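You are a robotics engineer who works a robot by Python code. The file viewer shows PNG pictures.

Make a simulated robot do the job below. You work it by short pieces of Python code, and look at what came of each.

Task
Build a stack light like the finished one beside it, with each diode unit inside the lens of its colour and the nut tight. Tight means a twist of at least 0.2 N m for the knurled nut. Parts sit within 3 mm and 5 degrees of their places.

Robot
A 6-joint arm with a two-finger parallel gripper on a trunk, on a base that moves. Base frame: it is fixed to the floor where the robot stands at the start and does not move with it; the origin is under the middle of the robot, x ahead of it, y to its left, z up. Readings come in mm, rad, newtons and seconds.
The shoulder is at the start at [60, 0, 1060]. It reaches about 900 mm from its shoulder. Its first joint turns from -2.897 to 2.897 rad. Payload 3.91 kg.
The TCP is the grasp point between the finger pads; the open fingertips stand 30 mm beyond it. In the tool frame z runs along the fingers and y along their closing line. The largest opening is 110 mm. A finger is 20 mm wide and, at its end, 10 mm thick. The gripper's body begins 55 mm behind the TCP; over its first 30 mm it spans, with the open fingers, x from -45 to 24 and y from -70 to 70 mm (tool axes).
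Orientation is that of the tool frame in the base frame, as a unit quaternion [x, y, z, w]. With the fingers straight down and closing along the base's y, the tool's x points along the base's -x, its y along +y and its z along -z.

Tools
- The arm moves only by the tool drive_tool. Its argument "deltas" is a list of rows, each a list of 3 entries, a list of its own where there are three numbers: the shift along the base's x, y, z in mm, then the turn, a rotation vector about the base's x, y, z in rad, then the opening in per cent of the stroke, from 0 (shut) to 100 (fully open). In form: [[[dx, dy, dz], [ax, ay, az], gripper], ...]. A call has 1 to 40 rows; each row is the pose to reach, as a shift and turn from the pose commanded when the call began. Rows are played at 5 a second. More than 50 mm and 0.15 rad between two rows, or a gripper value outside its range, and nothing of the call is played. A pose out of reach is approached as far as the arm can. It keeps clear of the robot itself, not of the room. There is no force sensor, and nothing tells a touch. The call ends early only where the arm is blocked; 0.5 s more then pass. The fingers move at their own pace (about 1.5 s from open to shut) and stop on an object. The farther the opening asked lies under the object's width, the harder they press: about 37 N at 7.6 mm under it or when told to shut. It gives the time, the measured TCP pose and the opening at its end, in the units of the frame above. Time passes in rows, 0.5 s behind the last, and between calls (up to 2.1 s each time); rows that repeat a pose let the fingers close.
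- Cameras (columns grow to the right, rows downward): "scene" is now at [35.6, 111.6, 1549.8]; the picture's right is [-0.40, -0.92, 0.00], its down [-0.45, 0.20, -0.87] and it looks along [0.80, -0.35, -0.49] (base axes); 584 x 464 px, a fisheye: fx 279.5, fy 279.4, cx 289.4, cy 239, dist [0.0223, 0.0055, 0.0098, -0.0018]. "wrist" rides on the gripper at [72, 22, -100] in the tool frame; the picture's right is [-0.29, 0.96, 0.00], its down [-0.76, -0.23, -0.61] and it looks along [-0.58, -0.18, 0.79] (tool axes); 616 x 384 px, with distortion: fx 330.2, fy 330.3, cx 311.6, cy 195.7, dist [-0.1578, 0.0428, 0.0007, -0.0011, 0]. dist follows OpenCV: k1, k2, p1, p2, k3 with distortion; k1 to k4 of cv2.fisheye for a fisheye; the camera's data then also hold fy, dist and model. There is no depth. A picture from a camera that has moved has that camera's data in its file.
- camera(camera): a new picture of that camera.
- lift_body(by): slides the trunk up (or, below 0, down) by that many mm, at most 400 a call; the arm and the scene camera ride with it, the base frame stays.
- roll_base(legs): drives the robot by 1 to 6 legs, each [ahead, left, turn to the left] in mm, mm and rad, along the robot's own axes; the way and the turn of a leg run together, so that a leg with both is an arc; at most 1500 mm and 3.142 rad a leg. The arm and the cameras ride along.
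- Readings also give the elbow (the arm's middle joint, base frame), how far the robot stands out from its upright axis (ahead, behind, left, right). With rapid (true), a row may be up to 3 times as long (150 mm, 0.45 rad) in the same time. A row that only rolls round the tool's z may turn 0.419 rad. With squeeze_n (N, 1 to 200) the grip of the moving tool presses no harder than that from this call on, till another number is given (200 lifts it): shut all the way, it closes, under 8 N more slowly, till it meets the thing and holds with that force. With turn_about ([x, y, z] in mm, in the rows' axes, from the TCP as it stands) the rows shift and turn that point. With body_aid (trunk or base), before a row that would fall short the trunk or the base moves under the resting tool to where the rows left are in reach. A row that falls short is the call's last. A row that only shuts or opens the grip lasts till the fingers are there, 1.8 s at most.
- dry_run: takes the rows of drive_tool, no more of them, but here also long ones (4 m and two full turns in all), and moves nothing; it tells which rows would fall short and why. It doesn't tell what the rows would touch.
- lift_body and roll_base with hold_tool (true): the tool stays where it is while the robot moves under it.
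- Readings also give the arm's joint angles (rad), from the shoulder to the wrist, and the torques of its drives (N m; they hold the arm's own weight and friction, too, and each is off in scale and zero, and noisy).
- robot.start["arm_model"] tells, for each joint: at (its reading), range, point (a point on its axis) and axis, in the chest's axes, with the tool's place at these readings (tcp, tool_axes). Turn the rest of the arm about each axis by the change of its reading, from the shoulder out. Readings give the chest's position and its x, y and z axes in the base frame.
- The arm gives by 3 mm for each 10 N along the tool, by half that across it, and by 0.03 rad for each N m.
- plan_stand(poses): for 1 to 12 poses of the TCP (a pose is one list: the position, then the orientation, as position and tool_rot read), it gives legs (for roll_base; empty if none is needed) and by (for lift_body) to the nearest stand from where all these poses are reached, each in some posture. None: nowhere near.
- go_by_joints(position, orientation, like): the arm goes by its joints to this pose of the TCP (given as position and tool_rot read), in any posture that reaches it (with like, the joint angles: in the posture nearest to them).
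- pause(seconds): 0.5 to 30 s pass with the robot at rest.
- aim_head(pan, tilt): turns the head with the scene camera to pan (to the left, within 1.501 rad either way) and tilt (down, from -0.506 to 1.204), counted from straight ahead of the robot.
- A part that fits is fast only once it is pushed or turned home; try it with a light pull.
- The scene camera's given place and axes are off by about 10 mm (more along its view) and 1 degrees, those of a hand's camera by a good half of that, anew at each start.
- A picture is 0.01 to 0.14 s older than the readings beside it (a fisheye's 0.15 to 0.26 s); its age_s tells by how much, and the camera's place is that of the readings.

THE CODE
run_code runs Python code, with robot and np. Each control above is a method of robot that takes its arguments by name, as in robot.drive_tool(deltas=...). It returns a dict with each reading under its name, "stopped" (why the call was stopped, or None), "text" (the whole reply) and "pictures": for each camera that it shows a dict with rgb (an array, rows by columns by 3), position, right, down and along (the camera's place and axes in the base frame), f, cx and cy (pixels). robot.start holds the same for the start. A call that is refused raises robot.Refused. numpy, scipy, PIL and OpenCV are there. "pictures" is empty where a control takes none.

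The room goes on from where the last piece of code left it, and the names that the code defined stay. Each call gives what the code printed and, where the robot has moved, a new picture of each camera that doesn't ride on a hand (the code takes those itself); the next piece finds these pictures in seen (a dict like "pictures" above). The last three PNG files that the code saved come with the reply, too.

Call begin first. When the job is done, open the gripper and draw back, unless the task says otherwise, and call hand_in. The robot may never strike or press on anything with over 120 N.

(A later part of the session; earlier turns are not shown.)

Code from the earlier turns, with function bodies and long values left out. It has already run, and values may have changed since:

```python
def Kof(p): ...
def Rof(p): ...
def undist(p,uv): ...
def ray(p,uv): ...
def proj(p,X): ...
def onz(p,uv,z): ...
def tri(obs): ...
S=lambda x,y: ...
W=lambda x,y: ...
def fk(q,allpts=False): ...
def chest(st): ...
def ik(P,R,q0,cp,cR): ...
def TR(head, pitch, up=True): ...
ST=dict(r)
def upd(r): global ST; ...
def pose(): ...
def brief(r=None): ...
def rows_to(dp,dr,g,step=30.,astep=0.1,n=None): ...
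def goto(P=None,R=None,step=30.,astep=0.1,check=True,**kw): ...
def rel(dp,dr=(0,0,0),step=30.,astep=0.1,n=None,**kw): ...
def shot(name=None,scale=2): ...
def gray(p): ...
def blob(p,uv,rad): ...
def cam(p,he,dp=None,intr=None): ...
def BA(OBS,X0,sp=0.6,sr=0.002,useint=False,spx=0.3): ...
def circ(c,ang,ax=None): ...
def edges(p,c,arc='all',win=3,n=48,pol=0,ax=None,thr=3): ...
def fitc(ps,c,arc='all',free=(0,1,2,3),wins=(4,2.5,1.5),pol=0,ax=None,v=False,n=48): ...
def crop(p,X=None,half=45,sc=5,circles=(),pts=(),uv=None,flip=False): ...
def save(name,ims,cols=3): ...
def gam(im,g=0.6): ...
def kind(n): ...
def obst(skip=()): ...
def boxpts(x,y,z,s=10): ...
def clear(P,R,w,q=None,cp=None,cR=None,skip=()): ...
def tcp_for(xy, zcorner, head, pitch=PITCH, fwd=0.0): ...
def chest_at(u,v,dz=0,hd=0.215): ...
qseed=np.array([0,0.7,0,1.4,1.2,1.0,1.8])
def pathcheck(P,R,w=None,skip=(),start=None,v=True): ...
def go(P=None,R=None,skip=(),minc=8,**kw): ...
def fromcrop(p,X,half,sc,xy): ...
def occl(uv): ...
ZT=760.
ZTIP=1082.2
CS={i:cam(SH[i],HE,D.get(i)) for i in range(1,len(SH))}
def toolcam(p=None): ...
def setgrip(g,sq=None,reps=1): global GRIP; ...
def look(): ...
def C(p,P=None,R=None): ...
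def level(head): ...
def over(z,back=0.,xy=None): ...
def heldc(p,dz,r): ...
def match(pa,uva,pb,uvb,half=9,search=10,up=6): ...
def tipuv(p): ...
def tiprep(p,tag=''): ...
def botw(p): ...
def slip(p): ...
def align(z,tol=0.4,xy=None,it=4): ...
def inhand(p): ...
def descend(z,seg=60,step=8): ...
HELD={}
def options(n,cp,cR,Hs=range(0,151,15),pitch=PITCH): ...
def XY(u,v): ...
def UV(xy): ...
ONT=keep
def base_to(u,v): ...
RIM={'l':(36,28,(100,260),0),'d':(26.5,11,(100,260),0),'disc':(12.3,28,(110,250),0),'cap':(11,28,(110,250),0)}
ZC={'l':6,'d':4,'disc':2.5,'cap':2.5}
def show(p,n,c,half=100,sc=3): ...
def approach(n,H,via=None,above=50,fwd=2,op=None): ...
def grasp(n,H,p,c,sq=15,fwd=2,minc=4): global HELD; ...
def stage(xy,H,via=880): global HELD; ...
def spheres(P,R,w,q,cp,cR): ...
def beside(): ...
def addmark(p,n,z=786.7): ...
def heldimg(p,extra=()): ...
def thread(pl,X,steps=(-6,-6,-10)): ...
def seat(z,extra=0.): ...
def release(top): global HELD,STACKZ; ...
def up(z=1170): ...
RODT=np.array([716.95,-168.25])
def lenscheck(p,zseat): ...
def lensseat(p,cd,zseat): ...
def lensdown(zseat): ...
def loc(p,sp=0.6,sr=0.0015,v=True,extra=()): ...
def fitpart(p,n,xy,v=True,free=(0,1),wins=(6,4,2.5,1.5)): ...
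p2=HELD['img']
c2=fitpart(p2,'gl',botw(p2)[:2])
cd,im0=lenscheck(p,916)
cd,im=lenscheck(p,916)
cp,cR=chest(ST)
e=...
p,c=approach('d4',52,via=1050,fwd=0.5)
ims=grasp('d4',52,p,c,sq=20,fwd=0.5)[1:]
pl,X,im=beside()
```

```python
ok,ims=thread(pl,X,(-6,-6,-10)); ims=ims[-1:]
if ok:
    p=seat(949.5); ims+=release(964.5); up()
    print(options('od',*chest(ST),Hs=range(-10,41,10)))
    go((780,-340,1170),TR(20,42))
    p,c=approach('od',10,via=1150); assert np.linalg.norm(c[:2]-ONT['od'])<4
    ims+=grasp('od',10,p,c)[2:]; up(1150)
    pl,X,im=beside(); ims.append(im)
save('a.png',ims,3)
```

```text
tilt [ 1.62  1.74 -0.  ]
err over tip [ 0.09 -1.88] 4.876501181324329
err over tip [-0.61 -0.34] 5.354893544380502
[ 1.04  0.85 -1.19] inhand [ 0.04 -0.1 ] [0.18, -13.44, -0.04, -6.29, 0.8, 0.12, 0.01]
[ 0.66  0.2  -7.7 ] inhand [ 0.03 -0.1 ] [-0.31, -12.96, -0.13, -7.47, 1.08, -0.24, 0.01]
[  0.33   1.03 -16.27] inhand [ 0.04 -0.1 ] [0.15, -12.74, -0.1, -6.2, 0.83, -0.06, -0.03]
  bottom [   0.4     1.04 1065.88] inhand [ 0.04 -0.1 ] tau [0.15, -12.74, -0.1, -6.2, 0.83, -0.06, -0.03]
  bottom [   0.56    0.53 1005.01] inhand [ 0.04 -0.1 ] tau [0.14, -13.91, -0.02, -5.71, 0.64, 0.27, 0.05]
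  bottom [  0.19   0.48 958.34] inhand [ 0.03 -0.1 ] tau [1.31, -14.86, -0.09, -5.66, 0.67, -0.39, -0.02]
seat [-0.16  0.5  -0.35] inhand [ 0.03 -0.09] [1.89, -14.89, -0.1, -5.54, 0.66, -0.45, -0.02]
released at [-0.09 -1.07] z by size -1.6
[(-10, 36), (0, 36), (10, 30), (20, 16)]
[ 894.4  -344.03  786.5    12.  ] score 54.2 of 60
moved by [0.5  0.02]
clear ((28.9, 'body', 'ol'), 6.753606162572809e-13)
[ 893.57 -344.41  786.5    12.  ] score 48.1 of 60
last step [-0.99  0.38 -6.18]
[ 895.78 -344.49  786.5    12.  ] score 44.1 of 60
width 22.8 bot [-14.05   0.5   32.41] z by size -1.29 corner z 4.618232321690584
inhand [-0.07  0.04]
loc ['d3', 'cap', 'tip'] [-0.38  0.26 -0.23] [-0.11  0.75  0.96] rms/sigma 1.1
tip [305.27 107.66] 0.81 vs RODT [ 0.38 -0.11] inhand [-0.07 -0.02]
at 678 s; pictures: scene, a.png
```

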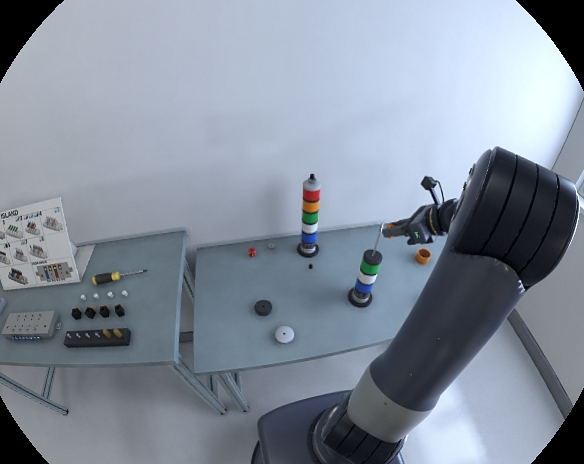

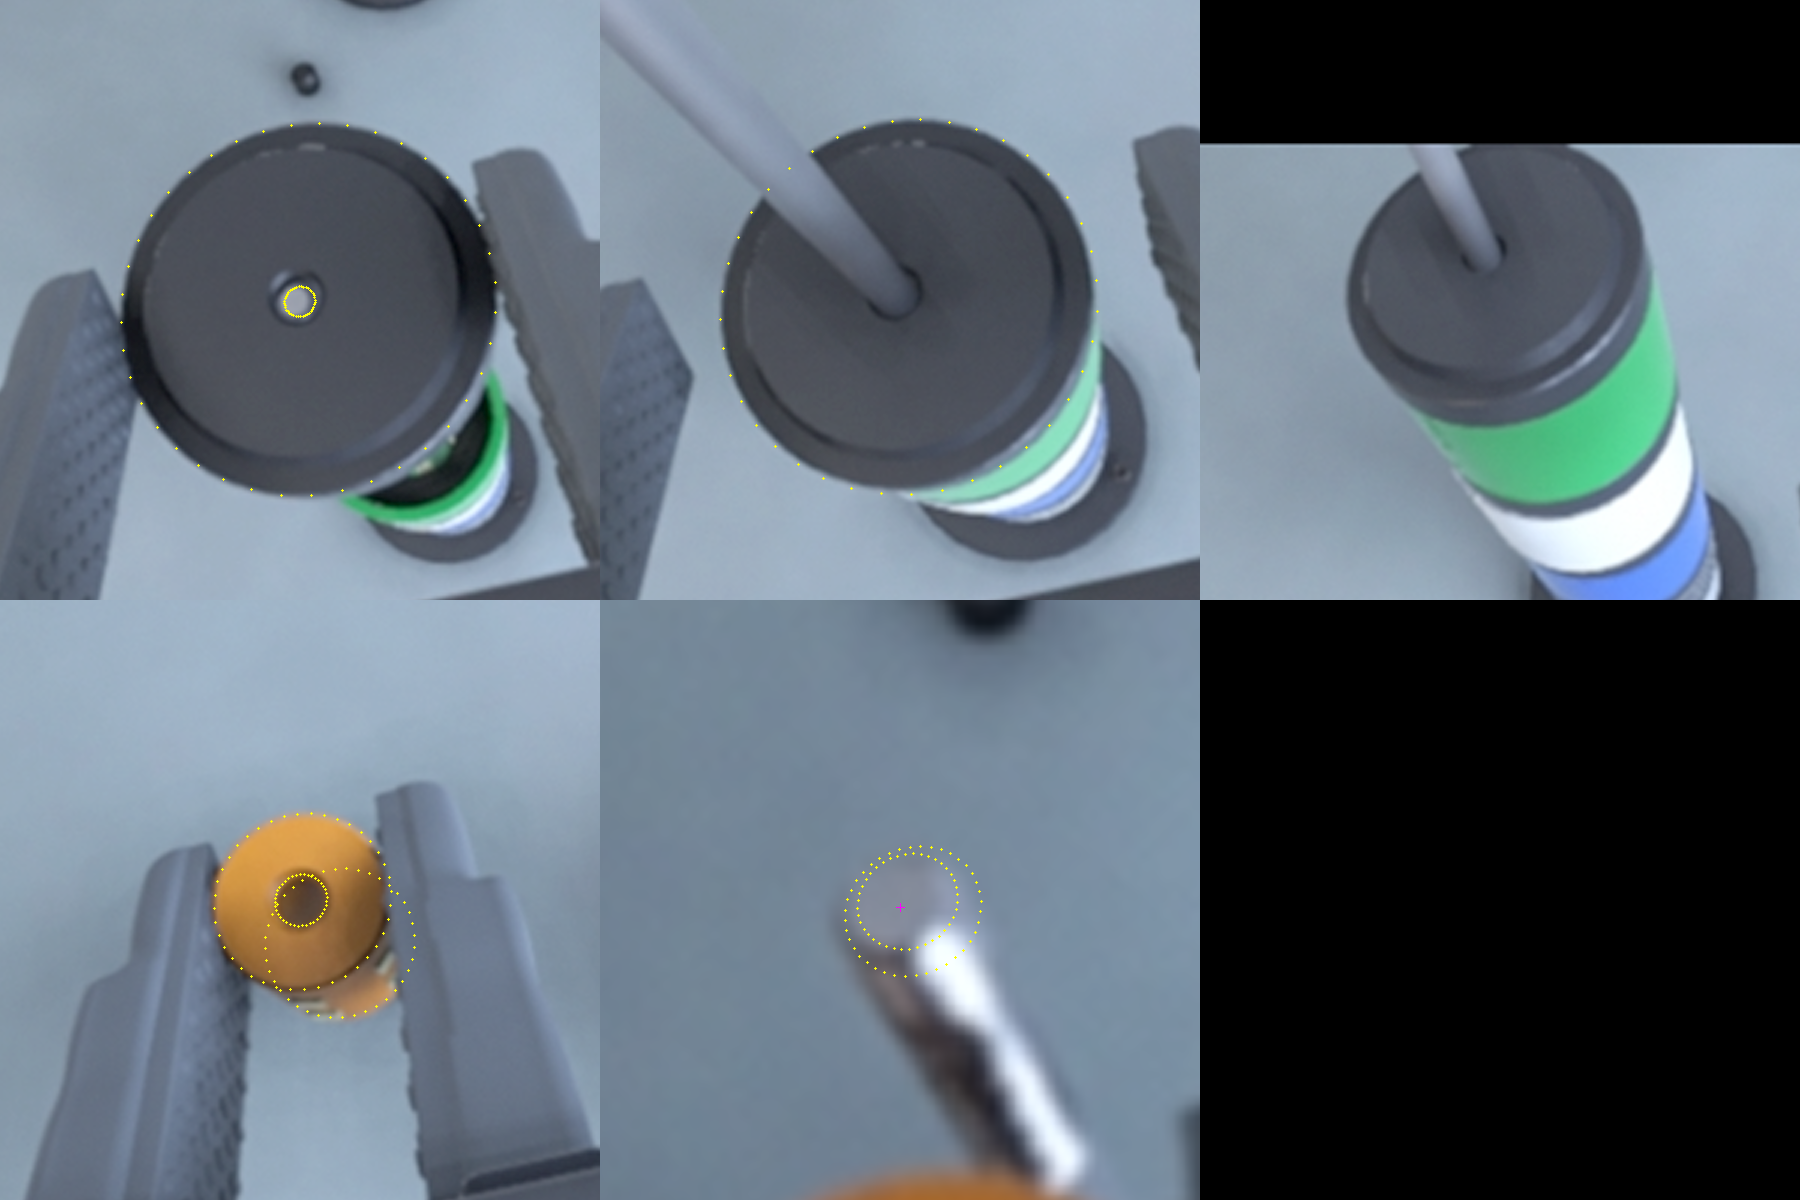

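```python
def thread(pl,X,steps=(-6,-6,-10),wt=0.65):
    b=botw(pl); tgt=X[:2]*wt+RODT*(1-wt); a=pl['R']@HELD['ax']; tilt=np.cross(a,[0,0,1.]); print('tilt',tilt*1e3)
    rel([0,0,ZTIP+4.5-b[2]],step=12); rel(np.r_[tgt-b[:2],0],step=10)
    p=loc(look(),v=False); e=RODT-botw(p)[:2]; print('err over tip',e,botw(p)[2]-ZTIP)
    if np.linalg.norm(e)>1.0:
        rel(np.r_[e*0.45,0]); p=loc(look(),v=False); e=RODT-botw(p)[:2]; print('err over tip',e,botw(p)[2]-ZTIP)
    ims=[]; ok=True
    for dz in steps:
        z0=botw(p)[2]; rel([0,0,dz],step=2.5); p=loc(look(),v=False); ih=inhand(p)
        print(botw(p)-np.r_[RODT,ZTIP],'inhand',ih,ST['joint torques']); ims.append(heldimg(p,[[*RODT,ZTIP,2.2]]))
        if np.linalg.norm(ih)>0.7 or (botw(p)[2]-z0-dz)>2.5: print('RESISTS'); ok=False; break
    return ok,ims
ok,i2=thread(pl,X,(-6,-6,-10,-12),wt=0.4); ims=i2[-1:]
if ok:
    p=seat(964.5); ims+=release(991); up()
    print(options('ol',*chest(ST),Hs=range(-20,21,5)))
    go((760,-400,1170),TR(5,42))
    p,c=approach('ol',-5,via=1100); assert np.linalg.norm(c[:2]-ONT['ol'])<4
    ims+=grasp('ol',-5,p,c)[2:]; up(1100); go((760,-380,1180),TR(15,42))
    p=lensdown(962); cd,im=lenscheck(p,962); save('b.png',[im],1)
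save('a.png',ims,2)
```

```text
tilt [ 4.53 -2.78  0.  ]
err over tip [-0.2  -0.96] 3.0914128054889716
[-0.68  0.7  -1.82] inhand [-0.23  0.04] [0.96, -13.55, -0.26, -5.91, 0.71, 0.17, 0.0]
[-0.41  0.57 -8.83] inhand [-0.23  0.02] [0.5, -12.63, -0.13, -5.64, 0.43, 0.37, 0.07]
[ -0.46   0.32 -19.05] inhand [-0.2 -0. ] [0.45, -12.89, -0.09, -5.73, 0.32, 0.42, 0.09]
[  0.     0.16 -30.72] inhand [-0.2  -0.02] [1.14, -12.29, -0.24, -4.81, 0.22, 0.47, 0.05]
  bottom [  -0.07    0.16 1051.53] inhand [-0.23  0.03] tau [1.14, -12.29, -0.24, -4.81, 0.22, 0.47, 0.05]
  bottom [ -0.47   0.27 991.97] inhand [-0.25 -0.06] tau [0.44, -13.96, -0.08, -5.05, 0.16, 0.55, 0.06]
  bottom [ -0.48   0.81 972.2 ] inhand [ 0.09 -0.03] tau [-0.11, -14.44, -0.33, -4.19, 0.24, 0.93, 0.04]
seat [-0.39  1.   -0.08] inhand [0.08 0.25] [0.78, -14.27, -0.05, -3.91, 0.32, 0.39, -0.01]
released at [-0.39  0.88] z by size 1.1
[(-20, 36), (-15, 36), (-10, 36), (-5, 36), (0, 36), (5, 36), (10, 36)]
[ 884.6  -449.69  796.     28.  ] score 54.8 of 60
moved by [ 0.16 -1.06]
clear ((36.9, 'body', 'table'), 5.911531458788471e-12)
[ 883.9  -448.79  796.     28.  ] score 56.7 of 60
last step [ 0.88  1.29 -7.28]
[ 884.51 -448.85  796.     28.  ] score 48.8 of 60
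width 55.1 bot [-16.09   0.36  32.83] z by size 0.39 corner z 6.429030419596074
inhand [-0.05 -0.01]
over tip [-1.74  1.39 14.  ] [-0.05 -0.11]
  bottom [  -1.78    1.39 1096.28] inhand [-0.04 -0.12] tau [0.52, -13.23, -0.33, -6.65, 0.69, 0.18, 0.04]
  bottom [ -0.27   1.12 970.09] inhand [-0.04 -0.07] tau [0.19, -14.74, -0.18, -5.17, 0.55, 0.36, 0.01]
[ 716.72 -166.45  991.5    12.  ] n 39 med 0.28
lens vs diode [-0.04 -0.68] vs RODT [-0.27  1.12] height 8.094102591547653
at 721 s; pictures: scene, b.png, a.png
```

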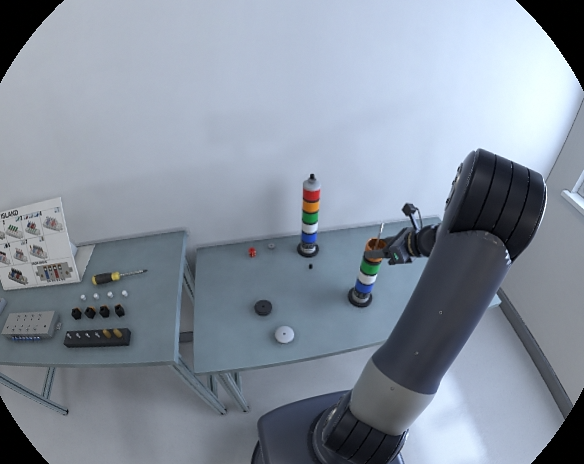

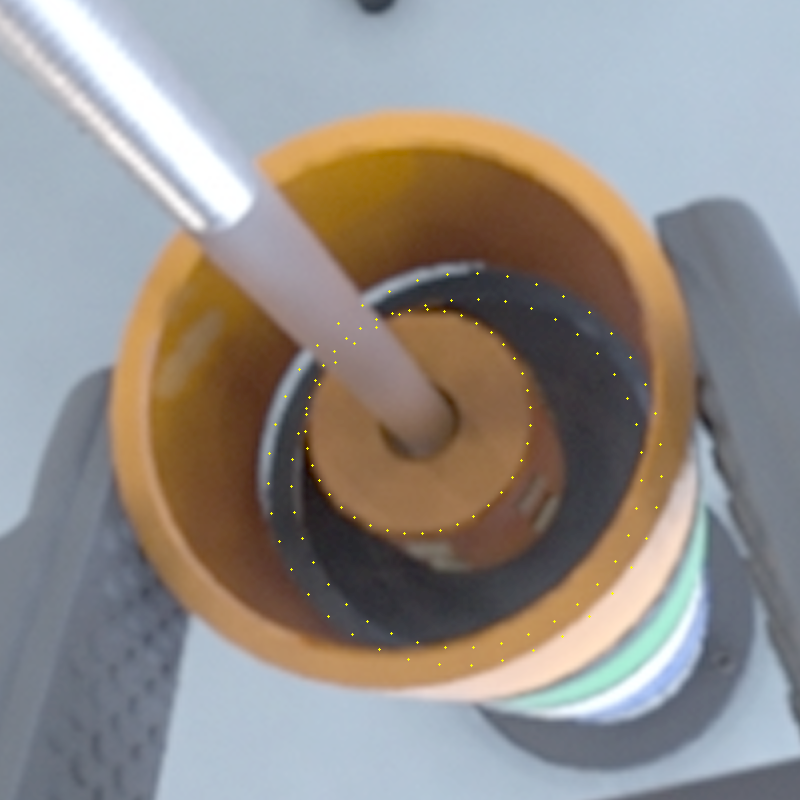

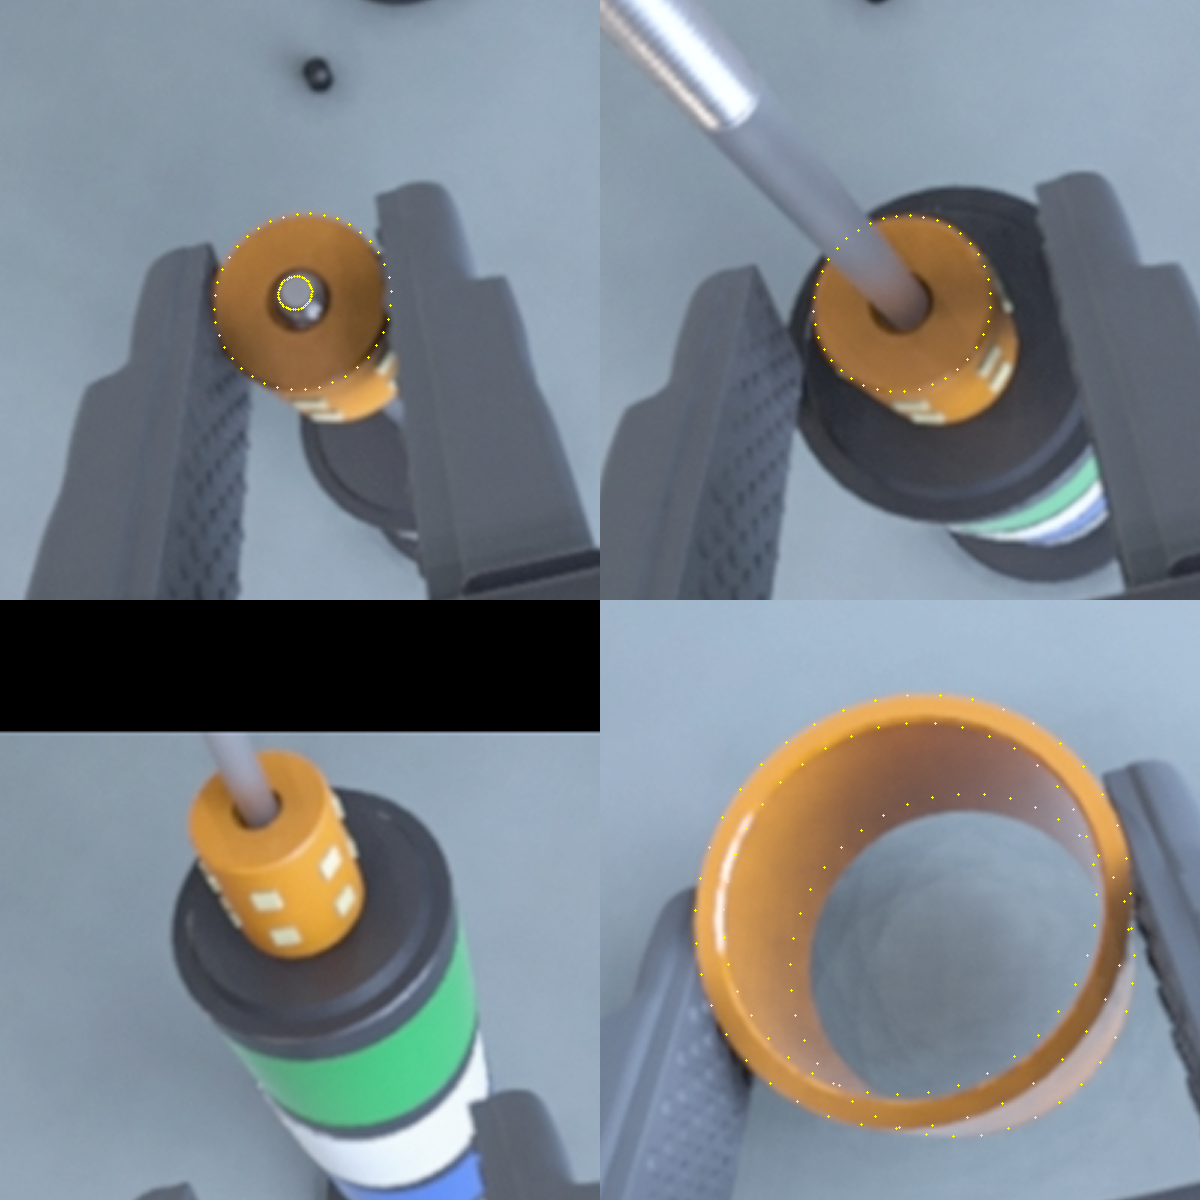

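```python
p=lensseat(p,cd,962); ims=release(998); up()
print(options('d3',*chest(ST),Hs=range(45,125,10)))
go((600,20,1170),TR(65,42))
p,c=approach('d3',75,via=1150,fwd=0.5); assert np.linalg.norm(c[:2]-ONT['d3'])<4
ims+=grasp('d3',75,p,c,sq=20,fwd=0.5)[2:]; up()
pl,X,im=beside(); ims.append(im); save('a.png',ims,2)
```

```text
seat [-0.77  1.37  0.9 ] inhand [-0.05 -0.1 ] [-0.06, -14.79, -0.27, -4.35, 0.61, 0.38, 0.02]
released at [-0.72  0.35] z by size -0.4
[(45, 18), (55, 18), (65, 18), (75, 18), (85, 18), (95, 21), (105, 32), (115, 33)]
[671.41 149.15 772.3   28.  ] score 54.5 of 60
moved by [1.28 0.54]
clear ((19.6, 'body', 'cap'), 3.351464074990228e-13)
[670.47 148.38 772.3   28.  ] score 43.1 of 60
last step [ 0.33  0.87 -5.14]
[672.14 149.28 772.3   28.  ] score 46.2 of 60
width 54.6 bot [-13.38   0.55  32.38] z by size -0.25 corner z 4.106966060044897
inhand [-0.02 -0.07]
loc ['cap', 'tip'] [-0.38  0.51  0.23] [1.83 0.75 0.8 ] rms/sigma 0.31
tip [303.72  83.77] 0.89 vs RODT [ 0.31 -0.46] inhand [-0.03 -0.07]
at 751 s; pictures: scene, a.png
```

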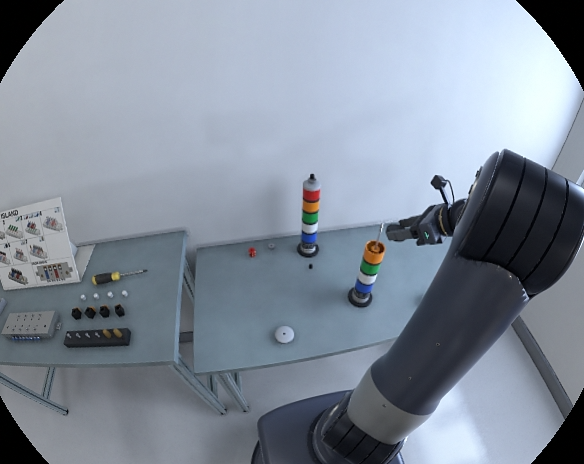

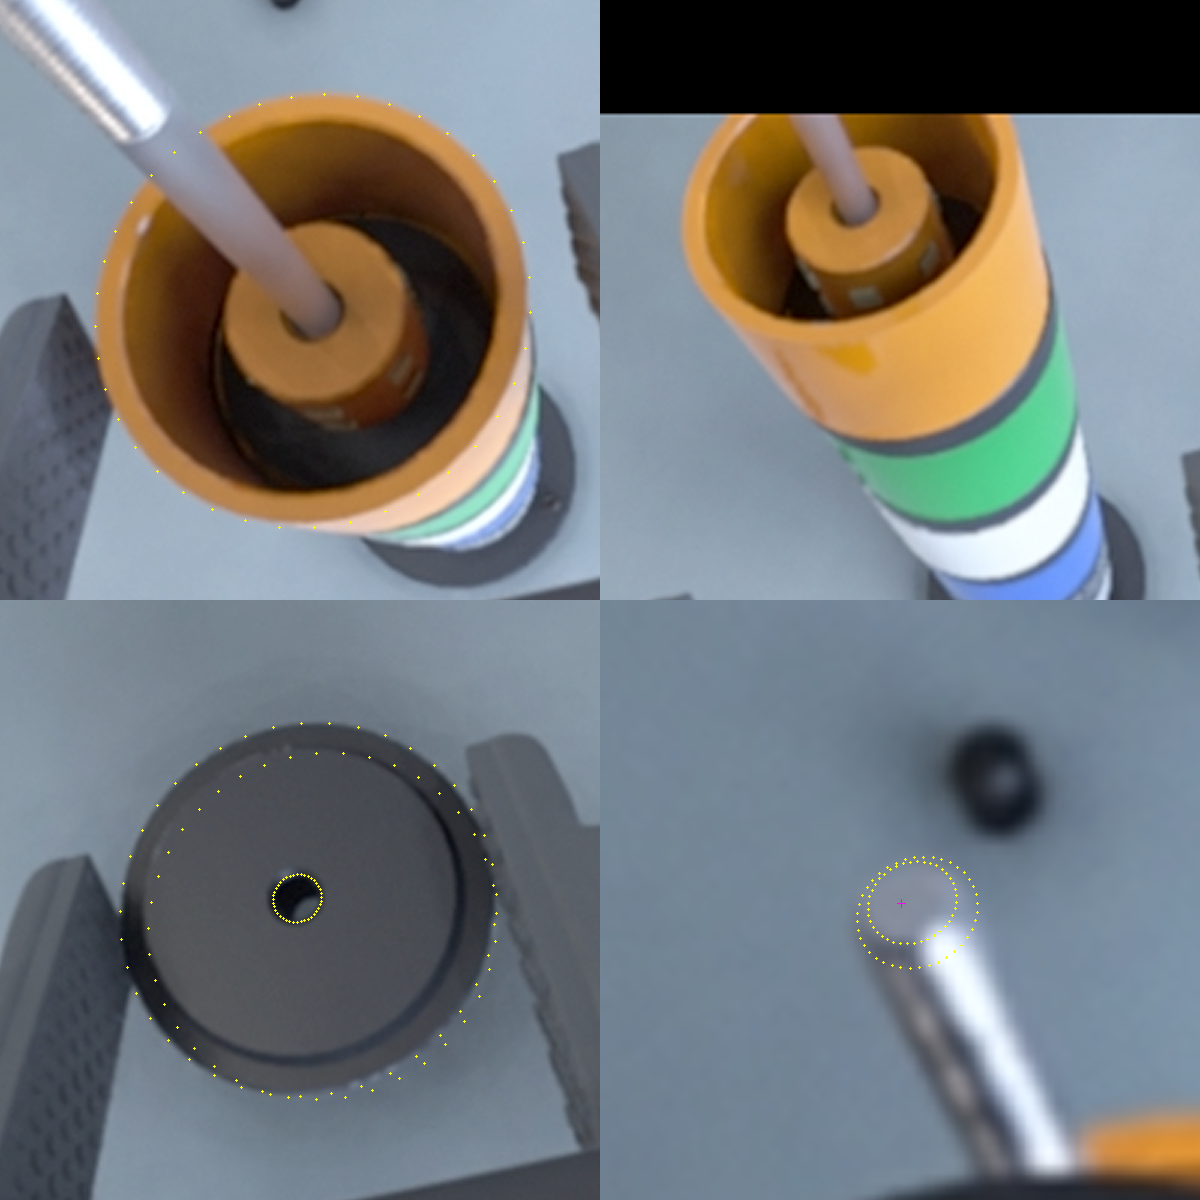

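```python
ok,ims=thread(pl,X,(-6,-6,-10),wt=0.8); ims=ims[-1:]
if ok:
    p=seat(995.5); ims+=release(1010.5); up()
    print(options('rd',*chest(ST),Hs=range(40,71,5)))
    go((680,60,1170),TR(52,42))
    p,c=approach('rd',50,via=1100); assert np.linalg.norm(c[:2]-ONT['rd'])<5
    ims+=grasp('rd',50,p,c)[2:]; up(1050); go((680,60,1170),TR(52,42))
    pl,X,im=beside(); ims.append(im)
save('a.png',ims,3)
```

```text
tilt [-3.15  0.43  0.  ]
err over tip [-2.44 -0.19] 6.250235416120859
err over tip [-0.49 -0.24] 5.002649349546118
[ 1.41 -0.22 -0.02] inhand [-0.05 -0.07] [0.29, -11.48, -0.17, -6.3, 0.56, 0.02, -0.06]
[ 0.21 -0.56 -7.21] inhand [-0.06 -0.07] [0.55, -13.04, -0.04, -6.59, 0.83, 0.03, -0.01]
[  0.66   0.17 -16.64] inhand [-0.05 -0.08] [0.2, -13.23, -0.3, -6.57, 0.75, 0.04, 0.02]
  bottom [   0.68    0.15 1065.58] inhand [-0.06 -0.07] tau [0.2, -13.23, -0.3, -6.57, 0.75, 0.04, 0.02]
  bottom [  -0.06   -0.05 1005.82] inhand [-0.1  -0.14] tau [0.51, -13.78, -0.15, -5.91, 0.77, -0.1, -0.03]
  bottom [   0.55   -0.47 1003.72] inhand [-0.1  -0.13] tau [0.59, -13.82, 0.04, -5.8, 0.77, 0.05, -0.01]
seat [-0.07 -0.6  -0.97] inhand [-0.07 -0.09] [0.25, -14.22, -0.14, -5.64, 0.62, 0.02, 0.0]
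released at [-0.43 -1.16] z by size -1.3
[(40, 31), (45, 30), (50, 28), (55, 28), (60, 28), (65, 28), (70, 15)]
[907.21 209.03 786.5   12.  ] score 57.2 of 60
moved by [0.59 0.53]
clear ((27.4, 'finger', 'nut'), 9.048778300548255e-13)
[907.42 208.02 786.5   12.  ] score 51.8 of 60
last step [ 0.27  0.61 -5.35]
[907.66 208.33 786.5   12.  ] score 39.5 of 60
width 23.0 bot [-15.41   0.17  32.26] z by size -0.99 corner z 5.5327119829173625
inhand [-0.05 -0.18]
loc ['cap', 'tip'] [-0.12  0.06 -0.22] [-0.25  0.07  0.51] rms/sigma 0.58
tip [300.63 108.24] 0.84 vs RODT [ 0.42 -0.19] inhand [ 0.11 -0.08]
at 794 s; pictures: scene, a.png
```

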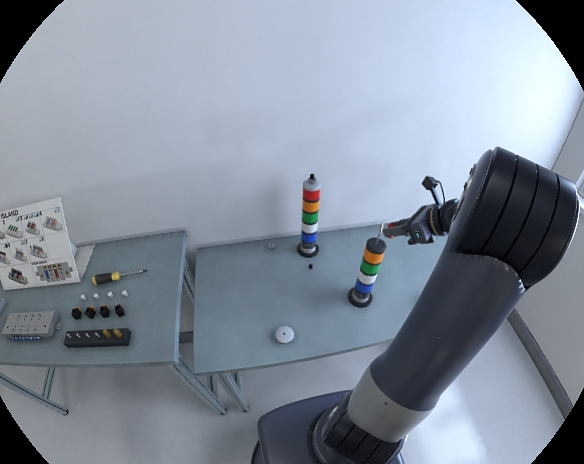

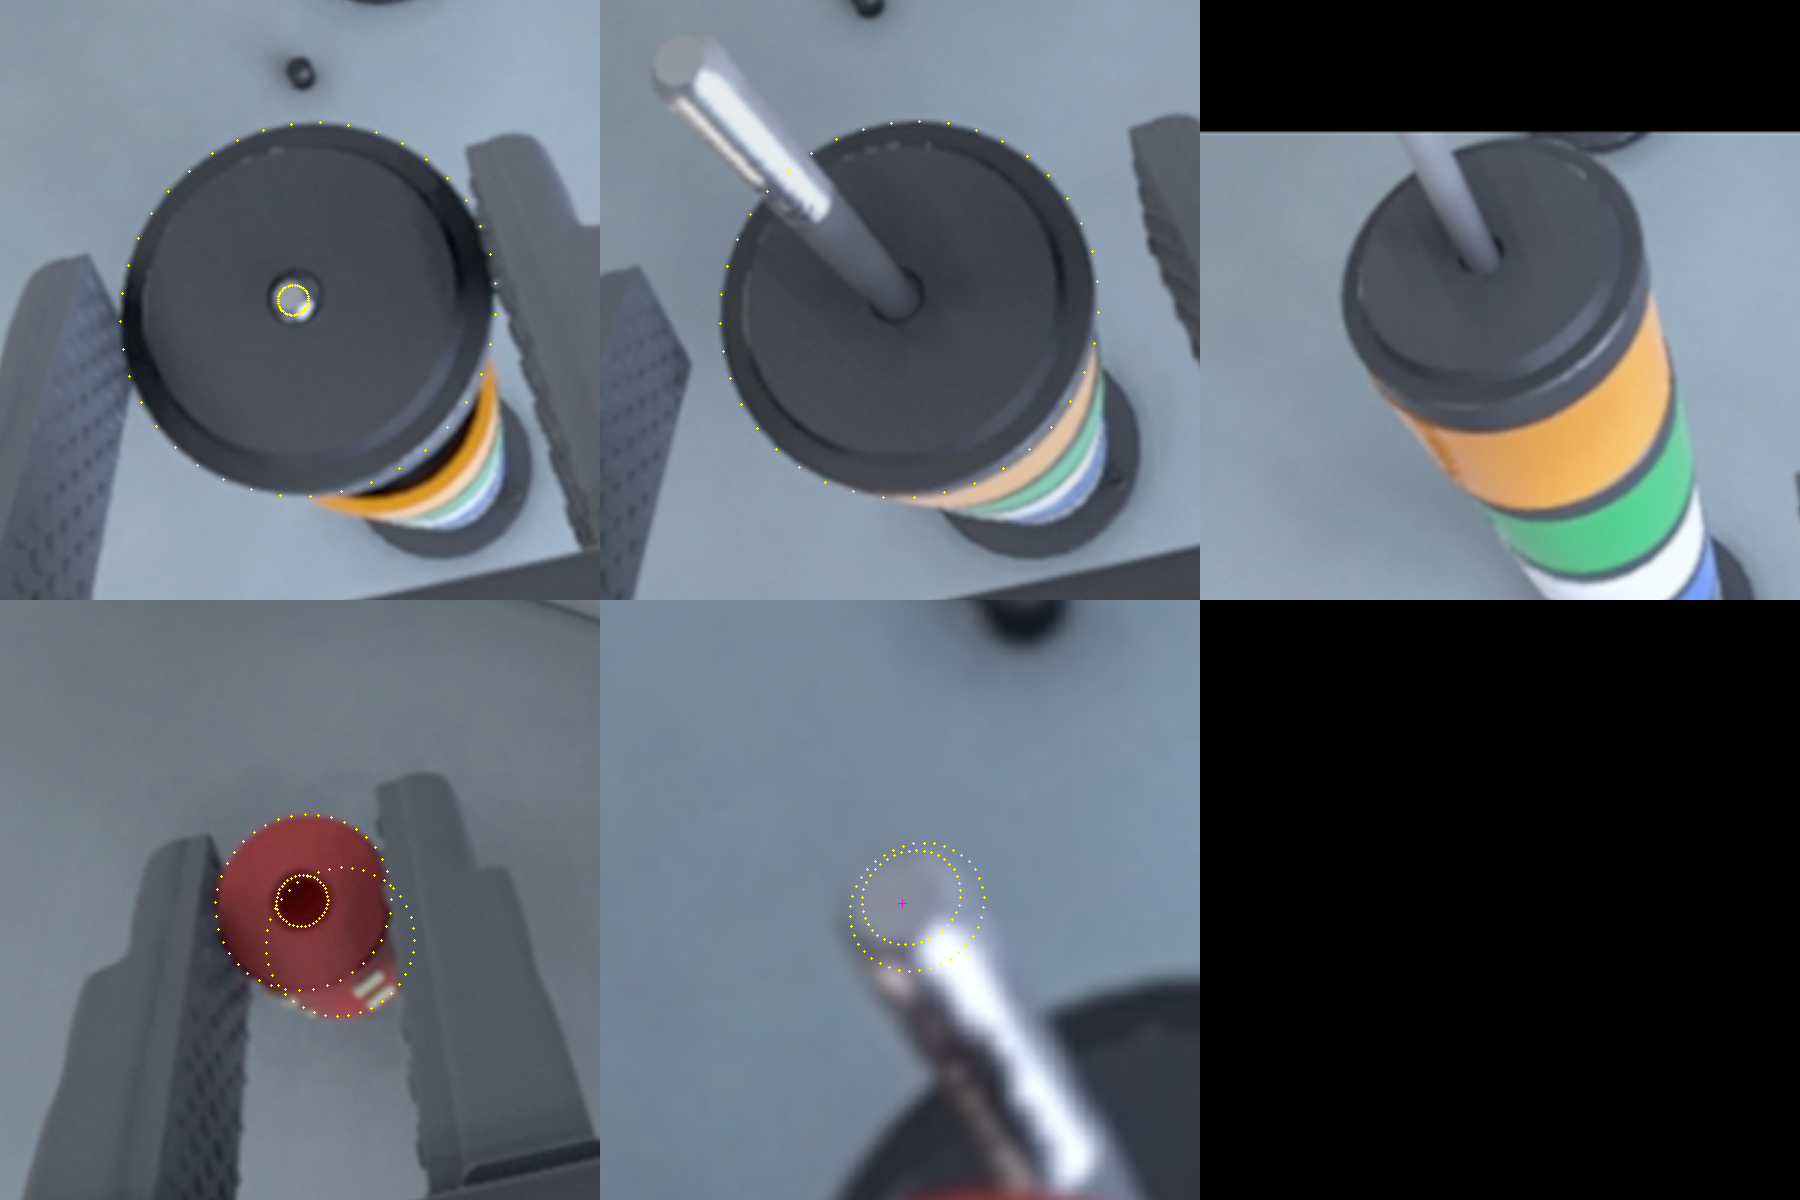

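```python
ok,i2=thread(pl,X,(-6,-6,-10,-12),wt=0.2); ims=i2[-1:]
if ok:
    p=seat(1010.5); ims+=release(1037); up()
    print(options('rl',*chest(ST),Hs=range(-20,41,10)))
    go((660,-380,1170),TR(15,42))
    p,c=approach('rl',10,via=1150); assert np.linalg.norm(c[:2]-ONT['rl'])<4
    ims+=grasp('rl',10,p,c)[2:]; up(1180)
    p=lensdown(1008); cd,im=lenscheck(p,1008); save('b.png',[im],1)
save('a.png',ims,2)
```

```text
tilt [-2.27  0.61  0.  ]
err over tip [-0.66 -0.53] 4.505747922343517
[ 0.5   0.19 -1.39] inhand [-0.09 -0.16] [0.05, -13.03, -0.14, -6.64, 0.78, 0.15, 0.01]
[-0.01 -0.23 -7.48] inhand [-0.09 -0.16] [-0.12, -12.66, -0.25, -6.21, 0.67, 0.08, 0.02]
[ -0.6    0.19 -17.13] inhand [-0.08 -0.16] [0.25, -13.15, -0.25, -6.04, 0.63, 0.16, -0.01]
[ -0.66   0.42 -29.99] inhand [-0.09 -0.16] [0.56, -13.36, -0.13, -5.75, 0.52, 0.14, 0.0]
  bottom [  -0.63    0.41 1052.25] inhand [-0.08 -0.16] tau [0.56, -13.36, -0.13, -5.75, 0.52, 0.14, 0.0]
  bottom [  -0.41    0.47 1018.25] inhand [0.15 0.04] tau [0.82, -13.55, -0.13, -5.57, 0.39, 0.23, 0.06]
seat [0.36 0.57 0.66] inhand [0.22 0.18] [0.37, -13.61, 0.05, -5.08, 0.75, 0.22, -0.03]
released at [0.79 0.05] z by size -1.6
[(-20, 36), (-10, 36), (0, 36), (10, 36), (20, 36), (30, 36), (40, 36)]
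[ 686.36 -420.9   796.     28.  ] score 51.7 of 60
moved by [0.81 0.3 ]
clear ((36.9, 'body', 'table'), 4.612965068366539e-13)
[ 686.87 -420.75  796.     28.  ] score 46.8 of 60
last step [ 0.21 -0.43 -7.31]
[ 685.49 -421.87  796.     28.  ] score 52.8 of 60
width 55.1 bot [-16.15   0.52  32.25] z by size -0.25 corner z 6.085809084617267
inhand [-0.02 -0.05]
over tip [-0.04 -1.43 12.86] [ 0.03 -0.01]
  bottom [   0.01   -1.42 1095.06] inhand [ 0.02 -0.  ] tau [0.44, -12.83, -0.23, -6.59, 0.74, 0.22, 0.01]
  bottom [  -0.55   -0.83 1016.3 ] inhand [0.03 0.  ] tau [0.06, -14.82, -0.04, -5.64, 0.58, 0.29, 0.06]
[ 716.9  -167.93 1037.5    12.  ] n 38 med 0.34
lens vs diode [-0.51 -1.15] vs RODT [-0.55 -0.83] height 8.298573543263046
at 833 s; pictures: scene, b.png, a.png
```

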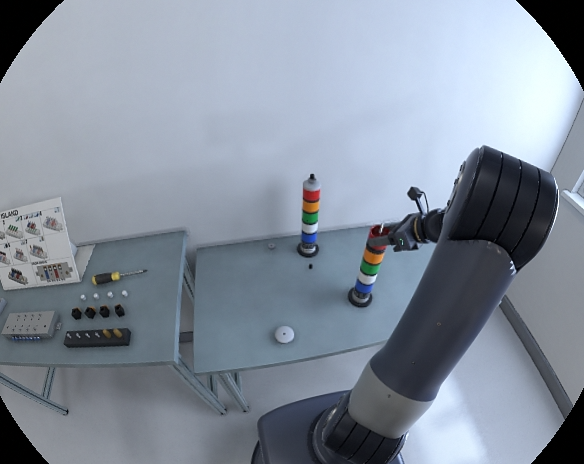

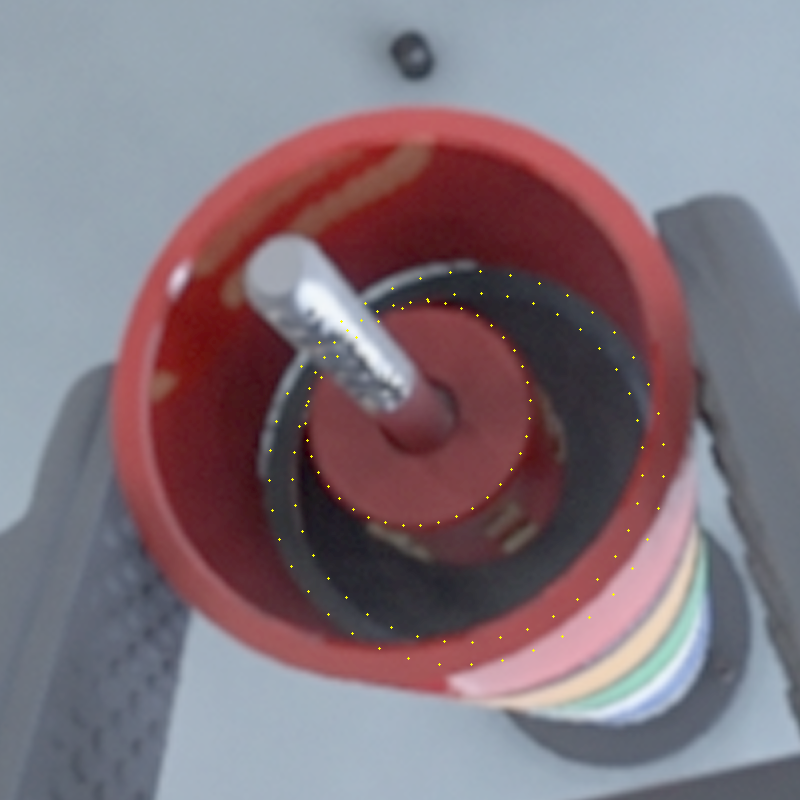

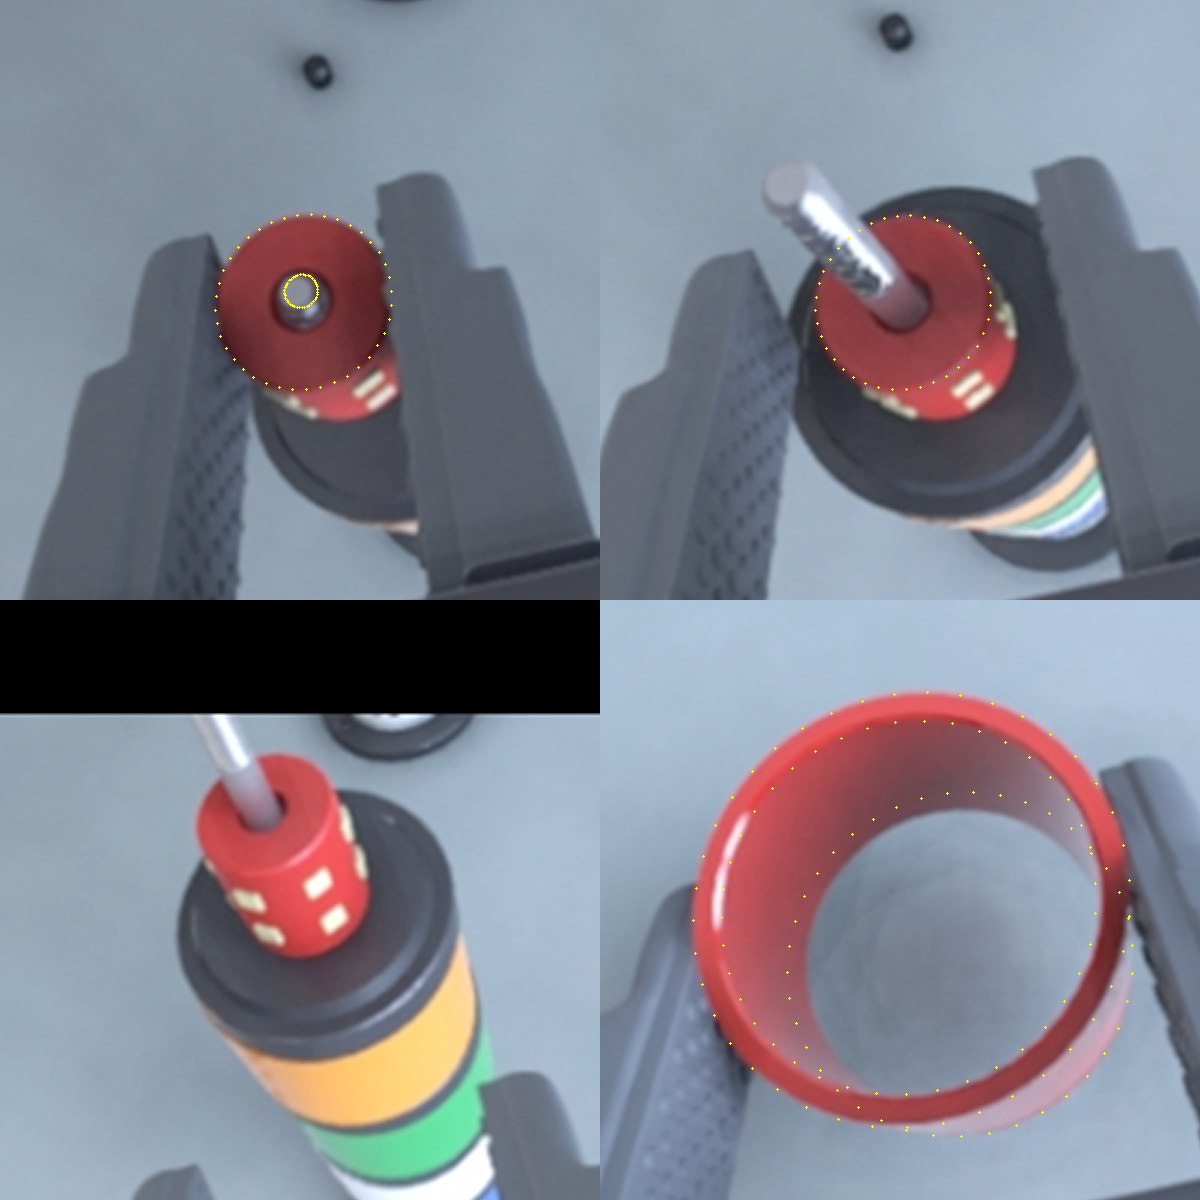

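```python
p=lensseat(p,cd,1008); ims=release(1044); up()
ps=[CS[i] for i in (6,7,8,9,10,14)]
c=fitc(ps,[*ONT['cap'],771,28],'far',v=True); c3=fitc([CS[i] for i in (10,12,14)],[c[0],c[1],763,28],'near',free=(2,),v=True)
ims.append(gam(crop(CS[14],c[:3],half=50,sc=6,circles=[c,c3])))
RIM['cap']=(c[2]-ZT,c[3],(110,250),0)
print(options('cap',*chest(ST),Hs=range(45,125,10)))
go((560,-20,1170),TR(70,42))
p,c=approach('cap',80,via=1150,fwd=0.5); ims.append(show(p,'cap',c)); save('a.png',ims,2)
```

```text
seat [-0.97  0.35 -0.33] inhand [0.03 0.01] [0.68, -14.22, -0.3, -5.31, 0.74, 0.3, -0.03]
released at [-0.7  -0.44] z by size -0.6
[575.82  79.74 771.45  28.06] n 288 med 0.04
[575.82  79.74 762.85  28.  ] n 73 med 0.07
[(75, 33), (85, 33), (95, 33), (105, 33), (115, 33)]
[576.27  79.88 771.45  28.06] score 56.9 of 60
moved by [0.4 0. ]
at 848 s; pictures: scene, a.png
```

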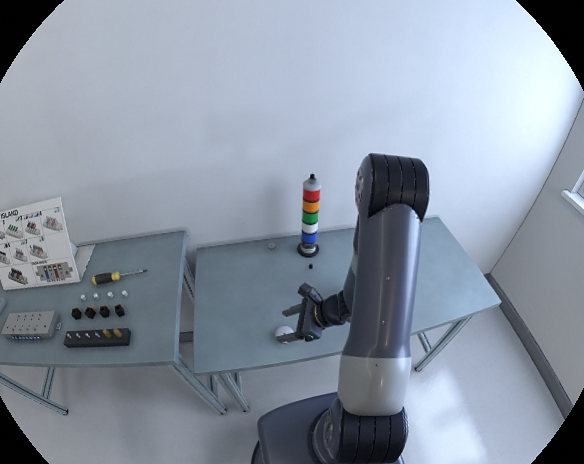

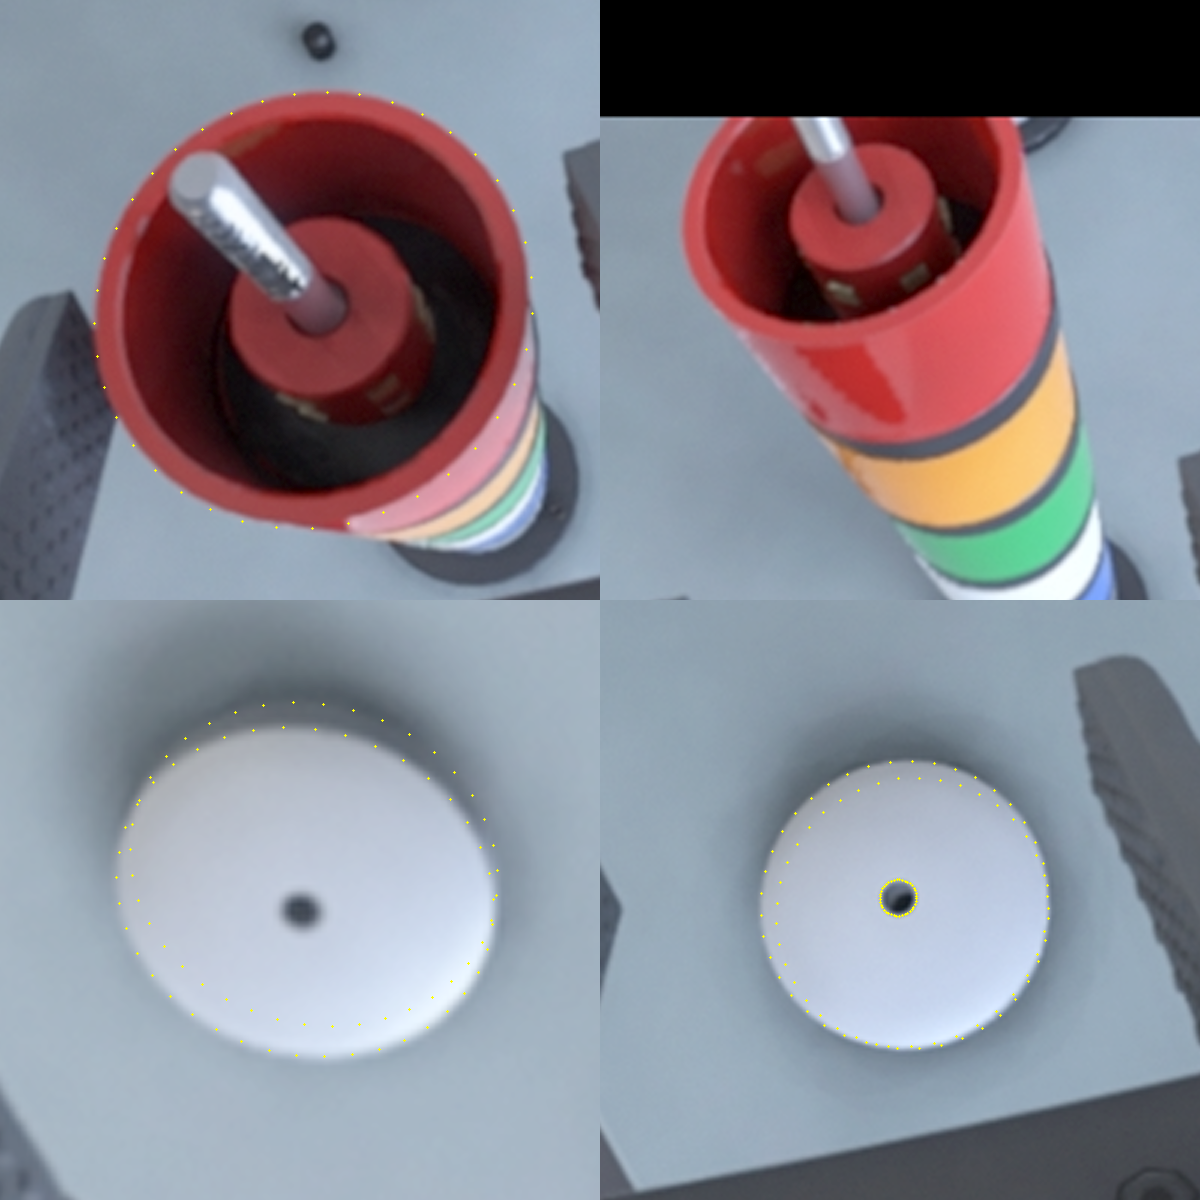

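```python
ZC['cap']=3.0
ims=grasp('cap',80,p,c,sq=20,fwd=0.5)[1:]; up()
pl,X,im=beside(); ims.append(im); save('a.png',ims,3)
```

```text
clear ((33.9, 'body', 'table'), 3.7593782992881997e-13)
[576.94  79.08 771.45  28.06] score 54.2 of 60
last step [ 1.12 -0.51 -6.51]
[577.89  79.66 771.45  28.06] score 48.3 of 60
width 55.0 bot [-14.52   0.45  32.65] z by size -0.46 corner z 5.13466570206424
inhand [-0.01 -0.06]
loc ['tip'] [-0.31  0.38  0.06] [0.86 0.56 0.78] rms/sigma 0.77
tip [304.26  87.54] 0.8 vs RODT [-0.22 -0.61] inhand [0.22 0.1 ]
at 862 s; pictures: scene, a.png
```

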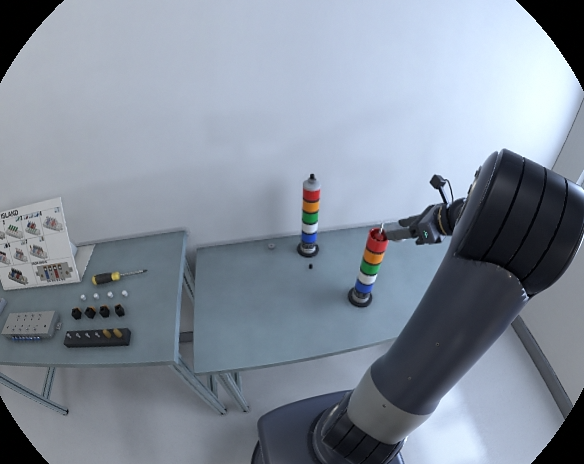

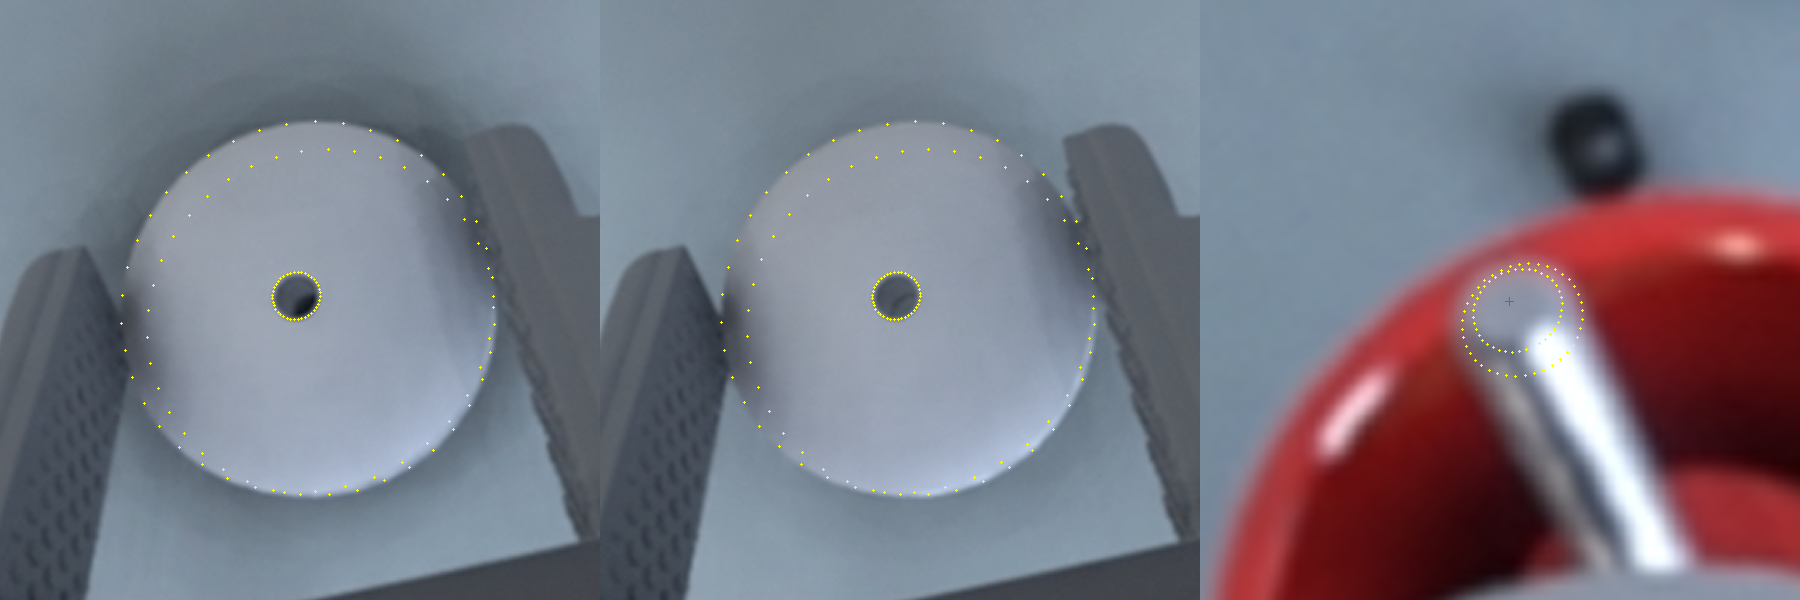

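```python
ok,ims=thread(pl,X,(-6,-5,-10),wt=0.5)
if ok:
    p=seat(1041.3); ims+=release(1056)
save('a.png',ims,3)
```

```text
tilt [-0.57 -0.3   0.  ]
err over tip [-0.45  0.45] 5.321832654166656
[-0.11  0.68 -0.19] inhand [-0.    0.03] [0.13, -13.02, -0.43, -6.28, 0.74, 0.21, 0.01]
[ 0.93  0.22 -6.  ] inhand [-0.08  0.01] [0.21, -13.21, -0.26, -6.4, 0.68, 0.23, 0.01]
[ -0.16  -0.16 -16.6 ] inhand [-0.08  0.02] [0.02, -13.16, -0.23, -6.49, 0.65, 0.32, 0.07]
  bottom [  -0.16   -0.15 1065.6 ] inhand [-0.08  0.03] tau [0.02, -13.16, -0.23, -6.49, 0.65, 0.32, 0.07]
  bottom [  -0.18   -0.53 1050.4 ] inhand [-0.06  0.03] tau [0.96, -13.26, -0.17, -5.82, 0.49, 0.19, 0.03]
seat [ 0.48 -0.84  0.58] inhand [-0.05  0.06] [0.52, -13.26, -0.37, -5.75, 0.73, 0.22, 0.01]
released at [-0.36 -0.63] z by size -1.3
at 875 s; pictures: scene, a.png
```

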